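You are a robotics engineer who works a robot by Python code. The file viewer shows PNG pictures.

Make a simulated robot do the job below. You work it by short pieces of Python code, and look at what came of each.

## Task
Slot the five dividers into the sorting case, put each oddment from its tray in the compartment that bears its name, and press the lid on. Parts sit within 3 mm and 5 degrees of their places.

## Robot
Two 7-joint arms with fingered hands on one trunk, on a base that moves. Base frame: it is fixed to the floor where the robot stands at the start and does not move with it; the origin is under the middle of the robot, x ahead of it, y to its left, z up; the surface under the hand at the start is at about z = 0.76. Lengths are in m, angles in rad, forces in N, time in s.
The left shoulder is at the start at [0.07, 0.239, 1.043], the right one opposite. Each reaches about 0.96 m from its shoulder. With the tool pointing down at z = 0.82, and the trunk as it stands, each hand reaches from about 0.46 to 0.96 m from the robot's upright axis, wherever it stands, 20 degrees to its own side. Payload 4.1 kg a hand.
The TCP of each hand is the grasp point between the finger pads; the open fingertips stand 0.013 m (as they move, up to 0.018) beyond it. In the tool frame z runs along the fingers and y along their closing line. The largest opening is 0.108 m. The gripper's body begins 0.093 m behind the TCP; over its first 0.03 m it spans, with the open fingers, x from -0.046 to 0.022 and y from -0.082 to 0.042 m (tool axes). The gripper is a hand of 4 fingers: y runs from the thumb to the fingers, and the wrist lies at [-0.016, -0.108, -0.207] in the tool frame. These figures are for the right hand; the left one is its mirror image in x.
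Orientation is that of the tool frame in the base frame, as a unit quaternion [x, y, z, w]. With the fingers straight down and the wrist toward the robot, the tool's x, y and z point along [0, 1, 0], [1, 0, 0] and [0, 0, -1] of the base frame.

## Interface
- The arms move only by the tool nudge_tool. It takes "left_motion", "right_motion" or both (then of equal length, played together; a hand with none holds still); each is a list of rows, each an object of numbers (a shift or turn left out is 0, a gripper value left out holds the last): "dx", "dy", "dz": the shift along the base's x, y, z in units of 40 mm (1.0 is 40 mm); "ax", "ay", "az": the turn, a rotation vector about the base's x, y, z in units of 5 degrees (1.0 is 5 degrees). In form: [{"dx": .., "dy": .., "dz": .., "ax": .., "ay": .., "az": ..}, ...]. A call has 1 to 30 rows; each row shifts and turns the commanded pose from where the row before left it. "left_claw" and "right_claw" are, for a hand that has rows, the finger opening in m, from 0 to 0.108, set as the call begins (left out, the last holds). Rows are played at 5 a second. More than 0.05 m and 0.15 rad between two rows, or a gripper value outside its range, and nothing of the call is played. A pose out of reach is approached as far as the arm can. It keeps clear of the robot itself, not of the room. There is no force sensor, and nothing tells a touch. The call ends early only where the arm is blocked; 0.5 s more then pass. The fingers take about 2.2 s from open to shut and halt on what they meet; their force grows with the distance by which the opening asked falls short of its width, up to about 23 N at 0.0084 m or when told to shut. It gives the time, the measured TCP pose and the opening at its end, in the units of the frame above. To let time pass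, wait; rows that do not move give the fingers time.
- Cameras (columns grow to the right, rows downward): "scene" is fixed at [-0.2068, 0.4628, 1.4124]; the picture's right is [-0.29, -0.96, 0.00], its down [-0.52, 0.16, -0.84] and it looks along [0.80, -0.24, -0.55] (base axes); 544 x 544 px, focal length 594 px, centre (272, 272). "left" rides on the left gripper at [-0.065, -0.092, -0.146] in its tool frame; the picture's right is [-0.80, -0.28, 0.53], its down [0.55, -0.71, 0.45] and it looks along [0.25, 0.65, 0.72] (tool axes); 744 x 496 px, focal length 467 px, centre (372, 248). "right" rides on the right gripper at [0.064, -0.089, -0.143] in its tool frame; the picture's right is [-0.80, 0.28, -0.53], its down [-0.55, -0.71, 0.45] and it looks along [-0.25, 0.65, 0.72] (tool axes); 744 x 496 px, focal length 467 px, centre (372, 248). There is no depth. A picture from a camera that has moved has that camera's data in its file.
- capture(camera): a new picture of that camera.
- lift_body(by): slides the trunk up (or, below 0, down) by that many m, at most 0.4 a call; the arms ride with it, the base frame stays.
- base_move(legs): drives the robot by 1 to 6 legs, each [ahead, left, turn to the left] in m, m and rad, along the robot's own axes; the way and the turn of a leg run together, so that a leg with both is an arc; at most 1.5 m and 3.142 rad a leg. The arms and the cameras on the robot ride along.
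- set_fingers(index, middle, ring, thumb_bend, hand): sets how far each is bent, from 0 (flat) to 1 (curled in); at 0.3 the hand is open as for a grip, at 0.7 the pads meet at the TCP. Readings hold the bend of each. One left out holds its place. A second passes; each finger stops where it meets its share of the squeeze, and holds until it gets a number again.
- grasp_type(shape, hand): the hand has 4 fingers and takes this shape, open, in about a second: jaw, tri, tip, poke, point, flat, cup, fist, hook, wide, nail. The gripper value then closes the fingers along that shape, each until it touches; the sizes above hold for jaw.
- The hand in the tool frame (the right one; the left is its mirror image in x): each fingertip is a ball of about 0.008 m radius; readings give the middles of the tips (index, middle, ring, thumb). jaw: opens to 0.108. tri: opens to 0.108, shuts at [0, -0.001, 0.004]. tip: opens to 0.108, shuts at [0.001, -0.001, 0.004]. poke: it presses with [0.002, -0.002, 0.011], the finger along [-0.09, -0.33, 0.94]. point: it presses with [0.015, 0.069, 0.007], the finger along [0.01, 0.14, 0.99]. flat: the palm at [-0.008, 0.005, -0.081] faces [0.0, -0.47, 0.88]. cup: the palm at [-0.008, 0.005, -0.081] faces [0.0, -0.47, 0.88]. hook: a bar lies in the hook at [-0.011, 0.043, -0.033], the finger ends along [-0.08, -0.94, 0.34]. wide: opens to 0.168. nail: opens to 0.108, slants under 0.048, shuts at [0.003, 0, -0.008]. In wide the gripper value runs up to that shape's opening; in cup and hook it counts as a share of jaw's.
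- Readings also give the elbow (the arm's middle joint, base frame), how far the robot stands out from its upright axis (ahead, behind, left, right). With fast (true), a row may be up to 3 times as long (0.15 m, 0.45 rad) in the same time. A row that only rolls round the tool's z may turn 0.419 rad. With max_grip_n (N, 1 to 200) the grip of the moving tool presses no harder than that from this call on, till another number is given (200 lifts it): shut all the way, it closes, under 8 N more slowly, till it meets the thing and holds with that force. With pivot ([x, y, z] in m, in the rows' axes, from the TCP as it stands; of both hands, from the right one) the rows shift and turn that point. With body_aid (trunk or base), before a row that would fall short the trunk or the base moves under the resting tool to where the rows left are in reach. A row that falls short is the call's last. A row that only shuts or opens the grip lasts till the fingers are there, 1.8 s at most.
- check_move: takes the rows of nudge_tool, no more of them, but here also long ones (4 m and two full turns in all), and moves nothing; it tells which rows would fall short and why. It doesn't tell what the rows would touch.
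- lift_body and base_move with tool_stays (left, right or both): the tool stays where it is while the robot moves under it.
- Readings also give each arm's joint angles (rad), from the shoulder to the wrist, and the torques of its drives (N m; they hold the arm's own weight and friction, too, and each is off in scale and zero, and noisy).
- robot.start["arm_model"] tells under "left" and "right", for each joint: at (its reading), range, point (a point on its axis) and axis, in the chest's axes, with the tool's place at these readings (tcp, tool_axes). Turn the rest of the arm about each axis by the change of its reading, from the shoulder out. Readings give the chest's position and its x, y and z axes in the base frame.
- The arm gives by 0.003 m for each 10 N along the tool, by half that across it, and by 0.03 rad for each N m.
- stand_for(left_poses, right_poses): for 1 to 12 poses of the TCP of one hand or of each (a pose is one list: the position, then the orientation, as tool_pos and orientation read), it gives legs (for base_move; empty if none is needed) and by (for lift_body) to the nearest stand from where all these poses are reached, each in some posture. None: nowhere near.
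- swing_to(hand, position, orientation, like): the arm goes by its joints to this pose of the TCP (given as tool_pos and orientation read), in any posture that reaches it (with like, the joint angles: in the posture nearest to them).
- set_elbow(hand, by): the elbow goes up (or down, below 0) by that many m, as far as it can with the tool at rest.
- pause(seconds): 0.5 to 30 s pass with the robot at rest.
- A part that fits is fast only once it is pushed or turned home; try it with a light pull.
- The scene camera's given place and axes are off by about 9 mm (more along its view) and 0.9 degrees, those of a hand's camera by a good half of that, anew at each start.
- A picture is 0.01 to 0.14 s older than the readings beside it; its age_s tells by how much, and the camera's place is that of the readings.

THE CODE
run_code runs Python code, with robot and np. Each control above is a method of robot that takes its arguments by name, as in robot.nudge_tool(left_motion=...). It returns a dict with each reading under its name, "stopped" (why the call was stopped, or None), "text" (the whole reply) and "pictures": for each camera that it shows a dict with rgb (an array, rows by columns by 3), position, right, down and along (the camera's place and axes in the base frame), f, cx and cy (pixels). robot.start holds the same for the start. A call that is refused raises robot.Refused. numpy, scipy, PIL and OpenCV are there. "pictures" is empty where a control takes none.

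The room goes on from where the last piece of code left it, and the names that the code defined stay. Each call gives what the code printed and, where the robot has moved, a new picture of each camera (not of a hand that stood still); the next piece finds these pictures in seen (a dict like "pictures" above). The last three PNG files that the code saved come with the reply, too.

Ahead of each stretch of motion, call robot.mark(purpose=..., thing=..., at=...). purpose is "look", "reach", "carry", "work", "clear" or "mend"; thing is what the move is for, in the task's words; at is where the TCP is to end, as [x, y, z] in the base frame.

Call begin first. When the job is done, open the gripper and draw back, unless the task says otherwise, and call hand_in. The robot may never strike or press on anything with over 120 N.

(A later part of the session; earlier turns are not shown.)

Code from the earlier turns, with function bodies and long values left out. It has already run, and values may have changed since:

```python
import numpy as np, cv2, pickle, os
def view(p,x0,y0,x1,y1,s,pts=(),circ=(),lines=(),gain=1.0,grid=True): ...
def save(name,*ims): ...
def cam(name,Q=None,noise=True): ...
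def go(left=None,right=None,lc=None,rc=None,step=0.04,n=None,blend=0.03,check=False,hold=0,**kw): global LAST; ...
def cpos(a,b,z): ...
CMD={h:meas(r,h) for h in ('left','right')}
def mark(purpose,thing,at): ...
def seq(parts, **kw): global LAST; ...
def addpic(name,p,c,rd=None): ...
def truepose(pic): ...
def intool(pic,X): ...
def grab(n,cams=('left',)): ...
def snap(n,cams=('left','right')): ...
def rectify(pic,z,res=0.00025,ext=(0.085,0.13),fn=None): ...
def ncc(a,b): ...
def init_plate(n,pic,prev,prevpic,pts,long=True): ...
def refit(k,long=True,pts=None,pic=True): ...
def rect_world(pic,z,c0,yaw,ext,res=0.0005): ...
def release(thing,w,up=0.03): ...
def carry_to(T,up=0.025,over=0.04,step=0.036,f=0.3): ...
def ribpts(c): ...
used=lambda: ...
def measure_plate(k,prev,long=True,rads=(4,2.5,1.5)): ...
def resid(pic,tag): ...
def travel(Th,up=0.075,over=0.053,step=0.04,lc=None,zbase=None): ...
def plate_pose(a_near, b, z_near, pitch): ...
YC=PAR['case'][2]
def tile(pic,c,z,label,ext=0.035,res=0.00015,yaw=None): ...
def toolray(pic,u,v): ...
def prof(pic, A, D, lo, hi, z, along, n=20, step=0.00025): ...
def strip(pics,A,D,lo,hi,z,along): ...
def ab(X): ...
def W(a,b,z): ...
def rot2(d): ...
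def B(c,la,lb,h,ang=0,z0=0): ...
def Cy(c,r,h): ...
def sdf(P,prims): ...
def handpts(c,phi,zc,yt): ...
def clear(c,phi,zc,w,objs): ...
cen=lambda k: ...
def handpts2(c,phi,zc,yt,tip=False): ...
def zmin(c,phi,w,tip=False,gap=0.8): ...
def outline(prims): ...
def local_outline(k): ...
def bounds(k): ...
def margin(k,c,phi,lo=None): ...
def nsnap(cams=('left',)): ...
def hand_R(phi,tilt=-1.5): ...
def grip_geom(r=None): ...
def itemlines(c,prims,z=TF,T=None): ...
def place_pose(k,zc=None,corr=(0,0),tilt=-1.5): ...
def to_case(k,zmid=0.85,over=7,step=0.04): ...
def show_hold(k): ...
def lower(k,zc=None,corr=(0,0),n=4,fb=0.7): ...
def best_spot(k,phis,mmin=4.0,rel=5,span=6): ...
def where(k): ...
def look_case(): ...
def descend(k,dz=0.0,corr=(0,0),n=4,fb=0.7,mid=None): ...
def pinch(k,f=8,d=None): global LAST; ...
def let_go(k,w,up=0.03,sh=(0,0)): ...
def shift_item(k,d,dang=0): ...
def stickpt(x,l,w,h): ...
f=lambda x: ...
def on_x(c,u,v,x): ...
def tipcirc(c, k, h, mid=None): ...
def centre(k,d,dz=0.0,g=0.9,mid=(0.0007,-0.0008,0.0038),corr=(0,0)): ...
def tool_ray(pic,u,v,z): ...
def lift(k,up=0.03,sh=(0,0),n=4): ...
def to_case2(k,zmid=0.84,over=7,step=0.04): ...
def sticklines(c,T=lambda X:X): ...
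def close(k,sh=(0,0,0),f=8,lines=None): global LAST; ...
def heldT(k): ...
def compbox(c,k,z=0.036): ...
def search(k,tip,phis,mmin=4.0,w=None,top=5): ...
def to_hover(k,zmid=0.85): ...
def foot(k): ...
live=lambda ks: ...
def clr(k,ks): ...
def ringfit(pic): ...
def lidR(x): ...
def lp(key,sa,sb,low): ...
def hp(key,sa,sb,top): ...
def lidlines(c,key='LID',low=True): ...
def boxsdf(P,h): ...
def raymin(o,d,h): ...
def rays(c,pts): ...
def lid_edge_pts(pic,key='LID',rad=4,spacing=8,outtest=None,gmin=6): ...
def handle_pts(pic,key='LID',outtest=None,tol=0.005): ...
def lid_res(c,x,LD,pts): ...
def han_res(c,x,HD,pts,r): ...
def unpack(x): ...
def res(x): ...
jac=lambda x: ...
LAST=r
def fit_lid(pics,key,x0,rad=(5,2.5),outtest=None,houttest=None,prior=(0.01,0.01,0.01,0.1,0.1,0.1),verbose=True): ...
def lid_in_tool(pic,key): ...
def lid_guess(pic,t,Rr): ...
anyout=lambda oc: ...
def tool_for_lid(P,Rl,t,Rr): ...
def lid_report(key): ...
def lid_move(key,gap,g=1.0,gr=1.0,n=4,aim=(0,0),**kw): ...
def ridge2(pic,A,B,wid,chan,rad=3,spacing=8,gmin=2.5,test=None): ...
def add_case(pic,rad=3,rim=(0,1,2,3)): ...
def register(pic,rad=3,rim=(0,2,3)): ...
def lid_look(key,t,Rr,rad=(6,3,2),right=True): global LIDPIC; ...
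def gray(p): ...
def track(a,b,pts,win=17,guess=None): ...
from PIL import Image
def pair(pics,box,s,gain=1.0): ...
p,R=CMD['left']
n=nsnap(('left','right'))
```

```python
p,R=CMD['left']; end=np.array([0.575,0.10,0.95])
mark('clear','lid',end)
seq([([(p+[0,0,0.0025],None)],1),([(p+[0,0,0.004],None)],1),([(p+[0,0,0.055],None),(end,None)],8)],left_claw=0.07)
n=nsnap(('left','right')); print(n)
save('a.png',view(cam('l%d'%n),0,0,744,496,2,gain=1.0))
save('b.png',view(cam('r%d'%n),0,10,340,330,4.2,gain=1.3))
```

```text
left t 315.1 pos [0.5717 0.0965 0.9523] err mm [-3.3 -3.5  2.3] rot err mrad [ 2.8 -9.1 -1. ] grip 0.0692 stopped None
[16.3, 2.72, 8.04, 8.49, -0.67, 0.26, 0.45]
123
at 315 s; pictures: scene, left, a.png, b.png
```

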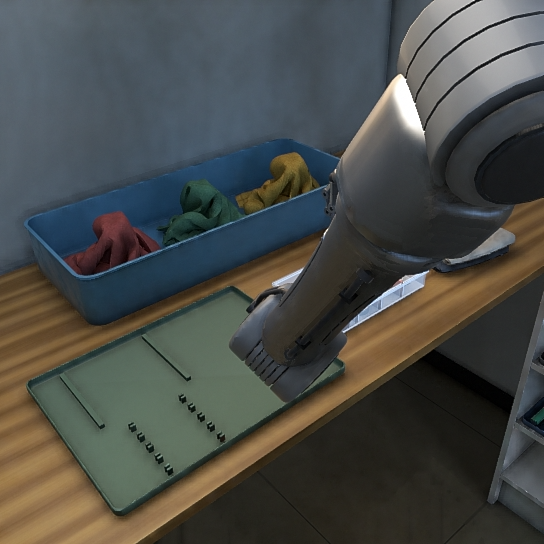

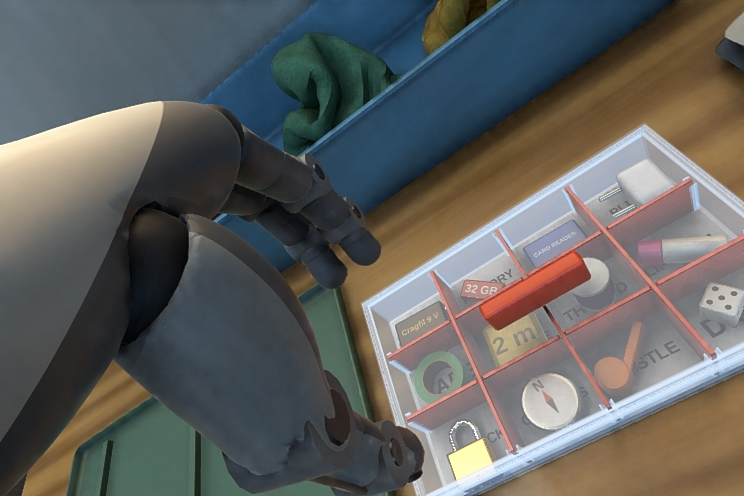

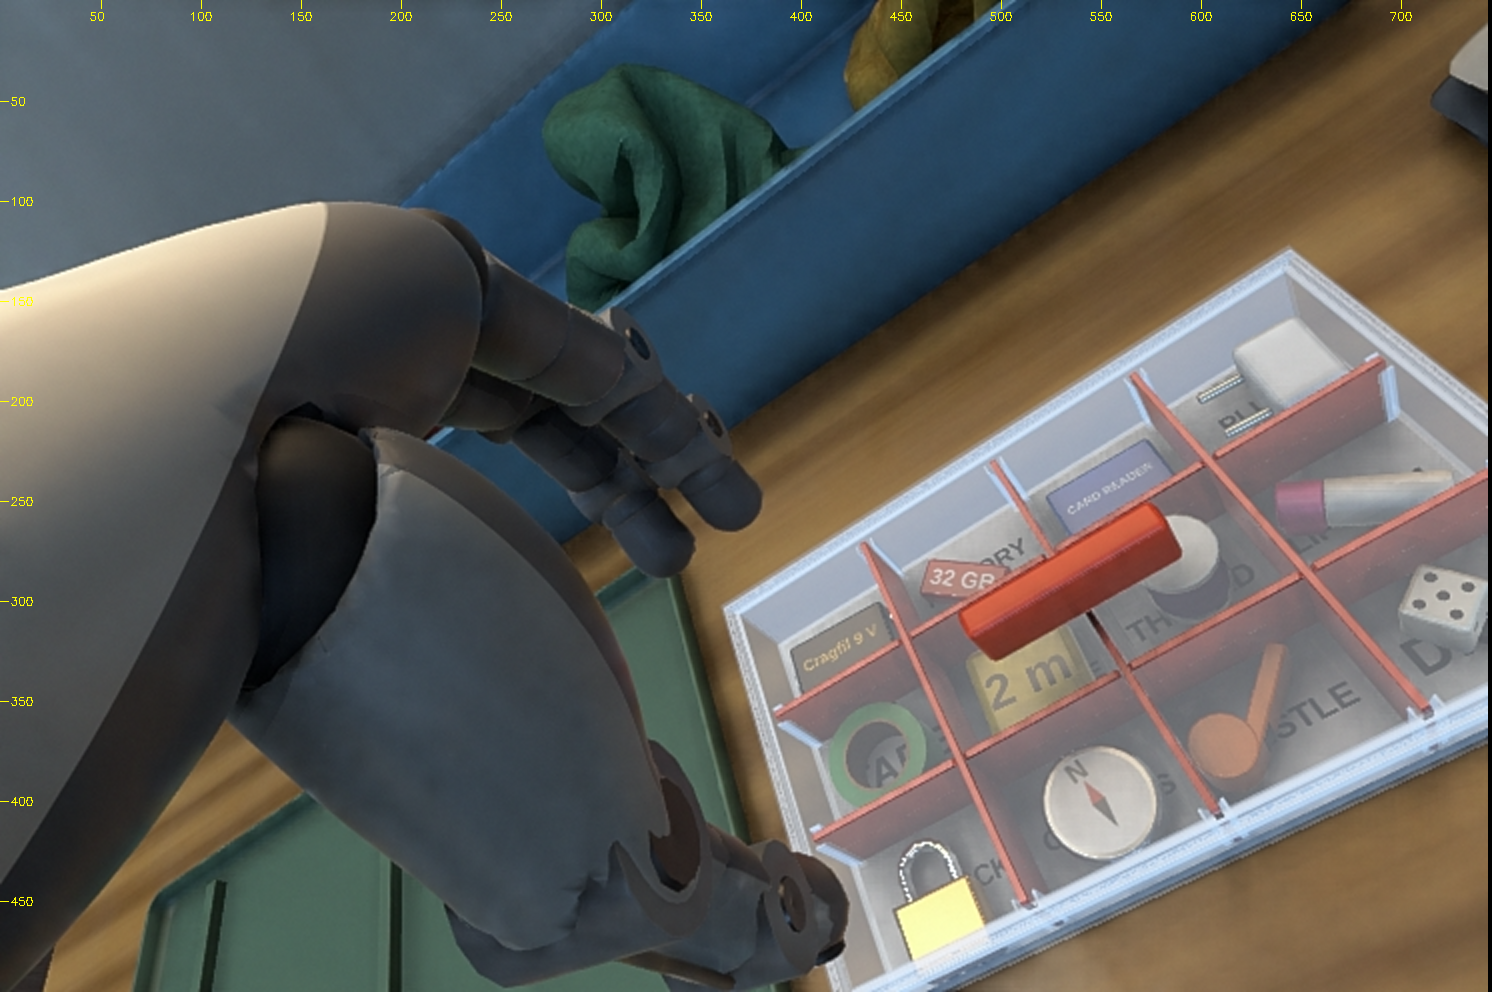

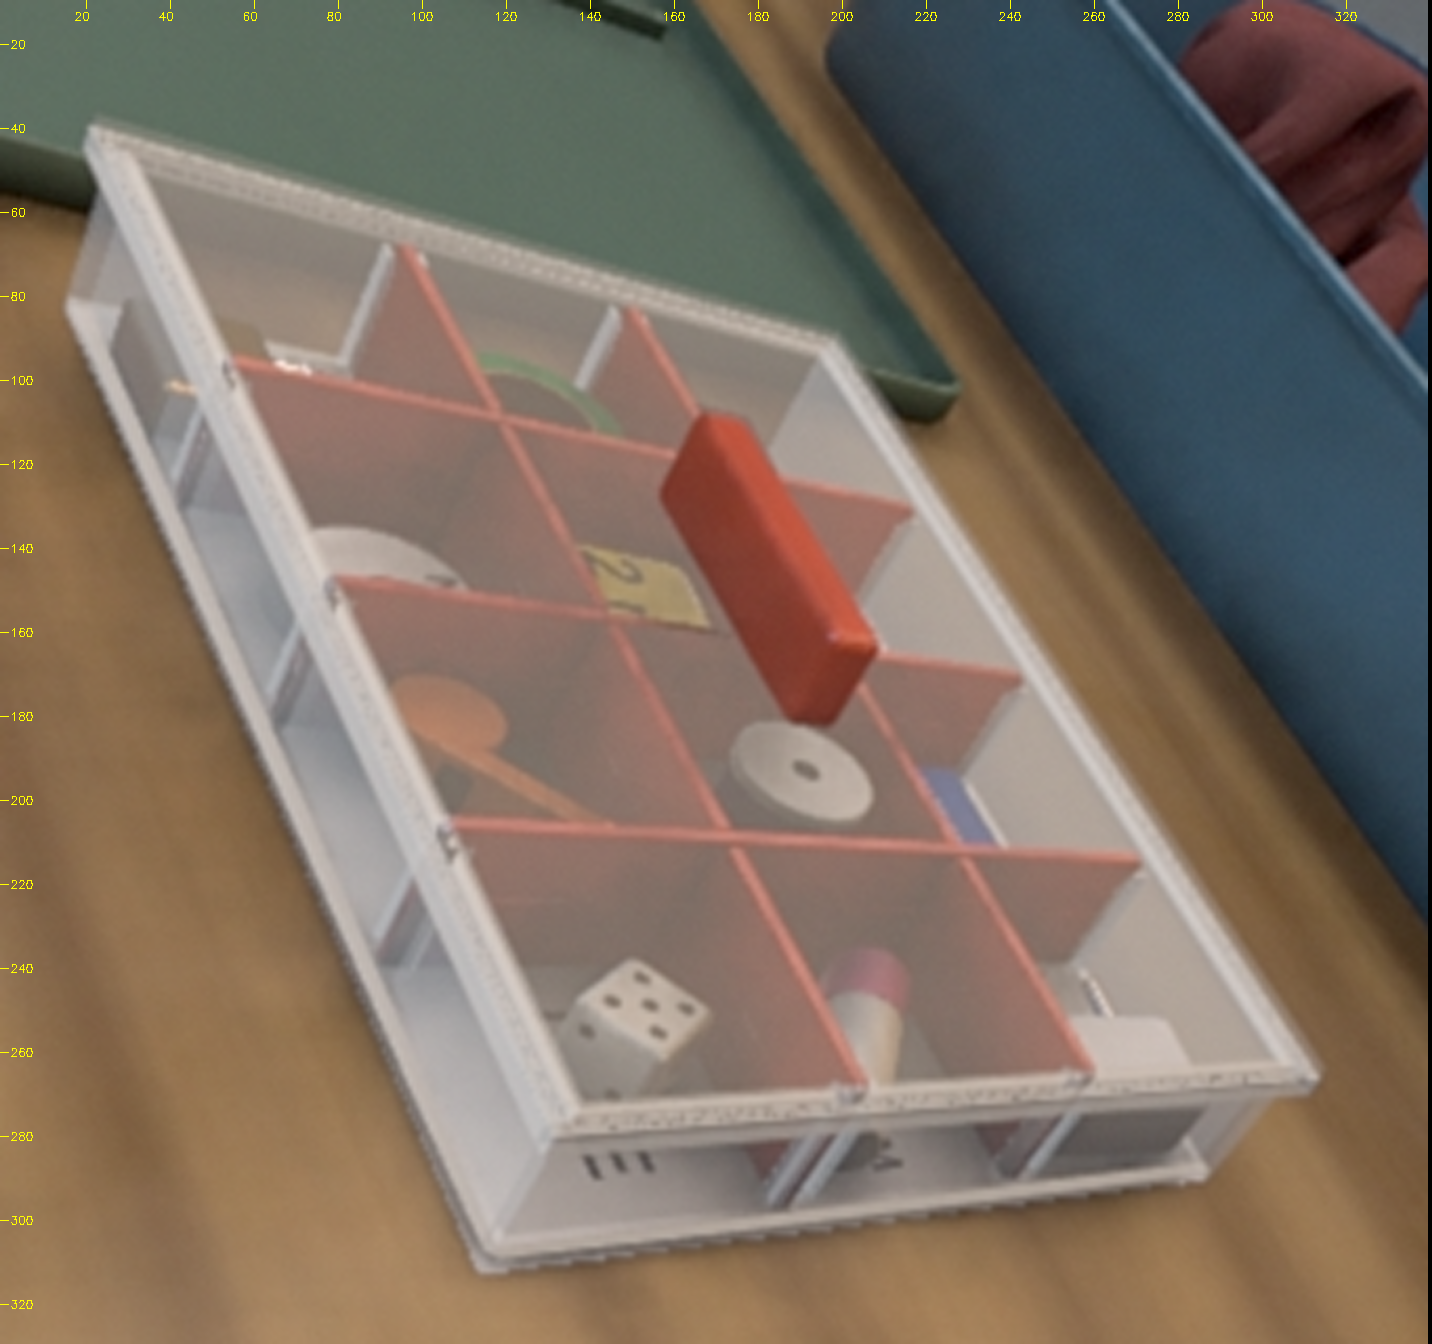

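```python
register('l123',rad=5,rim=()); register('l123',rad=3,rim=()); register('r123',rad=4,rim=()); register('r123',rim=())
x0=np.r_[cpos(0,0,0.041),0,0,YC]
E,H=fit_lid(['l123','r123'],'LF',x0,rad=(3,2),outtest=anyout,houttest=lambda oc:oc[1]>85); lid_report('LF')
save('a.png',view(cam('l123'),340,100,744,496,3.4,gain=1.0,pts=list(E['l123'])))
```

```text
reg l123 [ 0.4 -0.4  1.1 -0.4  0.5 -1.3] [38, 35, 25, 14, 22]
reg l123 [ 0.4 -0.4  1.1 -0.4  0.5 -1.3] [37, 35, 25, 14, 22]
reg r123 [ 0.4  0.   0.2 -0.3  0.5 -0. ] [21, 15, 19, 7, 15]
reg r123 [ 0.4  0.   0.2 -0.3  0.5 -0.1] [21, 15, 19, 7, 15]
LF {'l123': (116, 76), 'r123': (98, 44)} med res 0.29 sd [0.07 0.09 0.12 0.89 1.8  1.15]
lid centre [ 0.5 -0.4 41. ] tilt mrad [-2.8 11.8] yaw mrad 1.6
  corner (1, 1) off [ 0.2 -0.3] bottom over rim -6.9
  corner (1, -1) off [ 0.6 -0.3] bottom over rim -6.2
  corner (-1, -1) off [ 0.7 -0.5] bottom over rim -4.3
  corner (-1, 1) off [ 0.2 -0.5] bottom over rim -5.0
at 315 s; pictures: a.png
```

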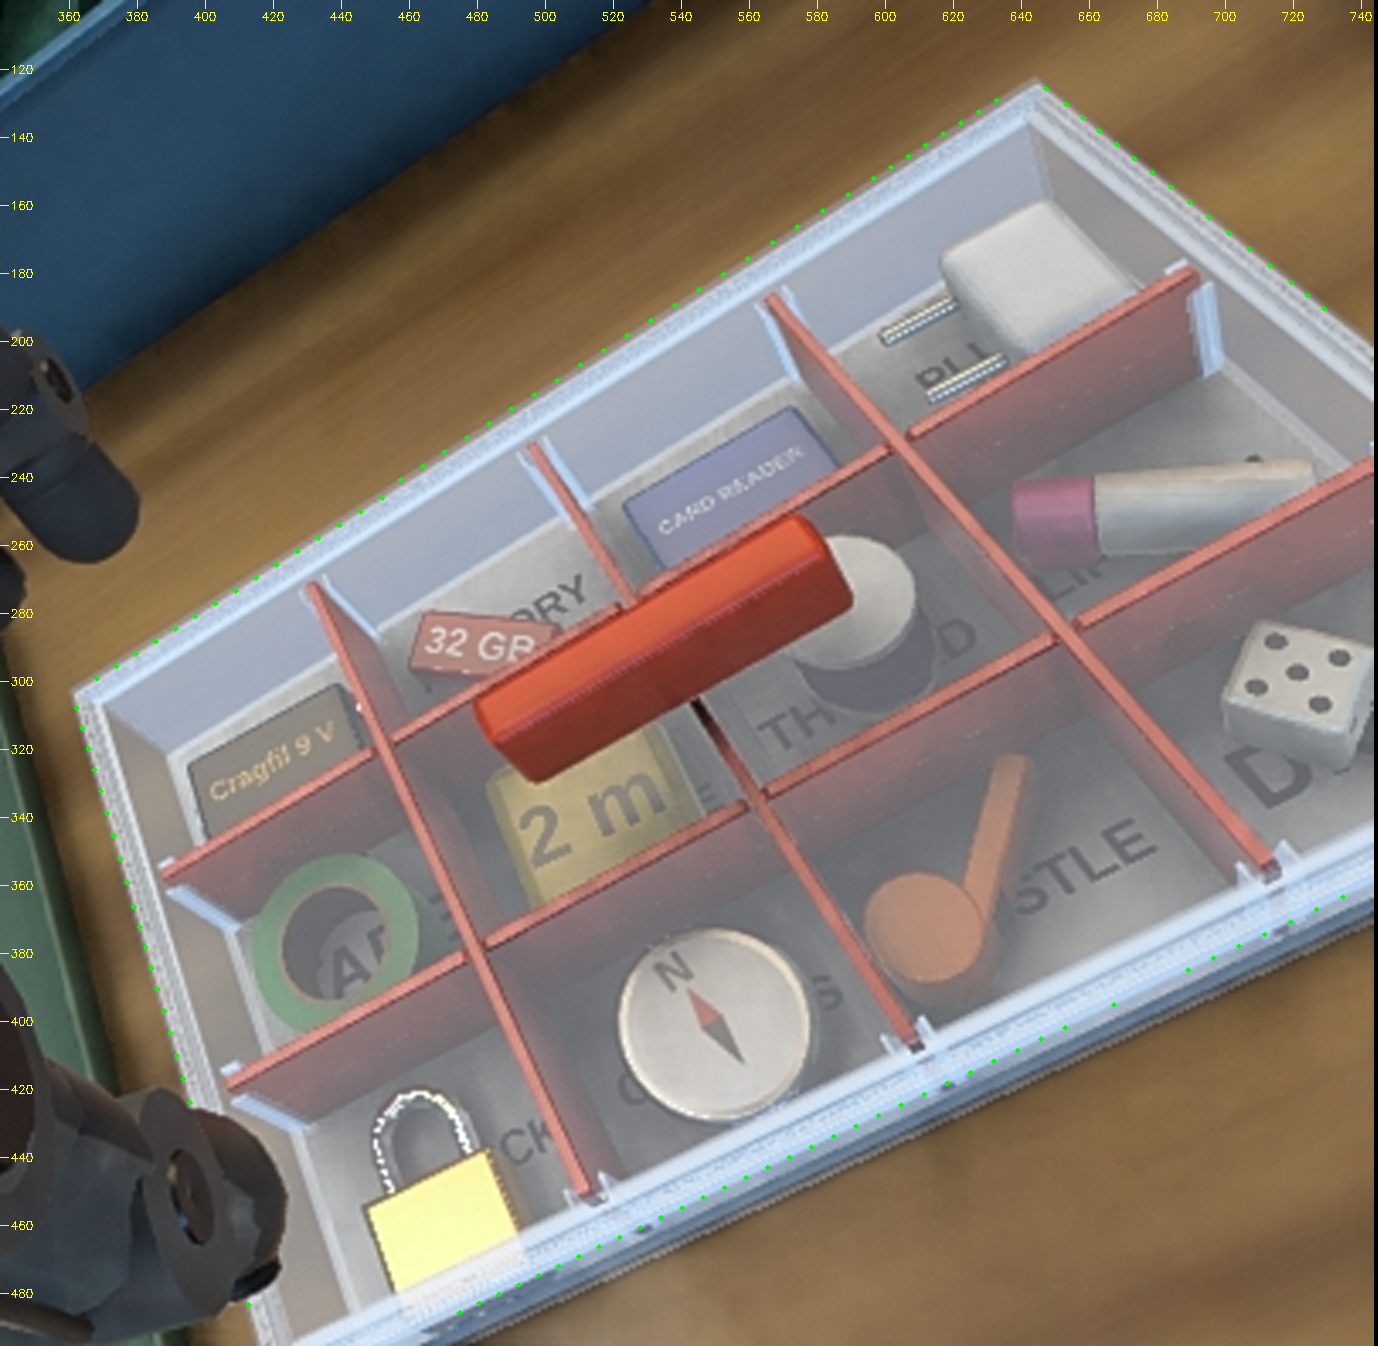

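Request:
hand_in()

```text
Handed in.
```

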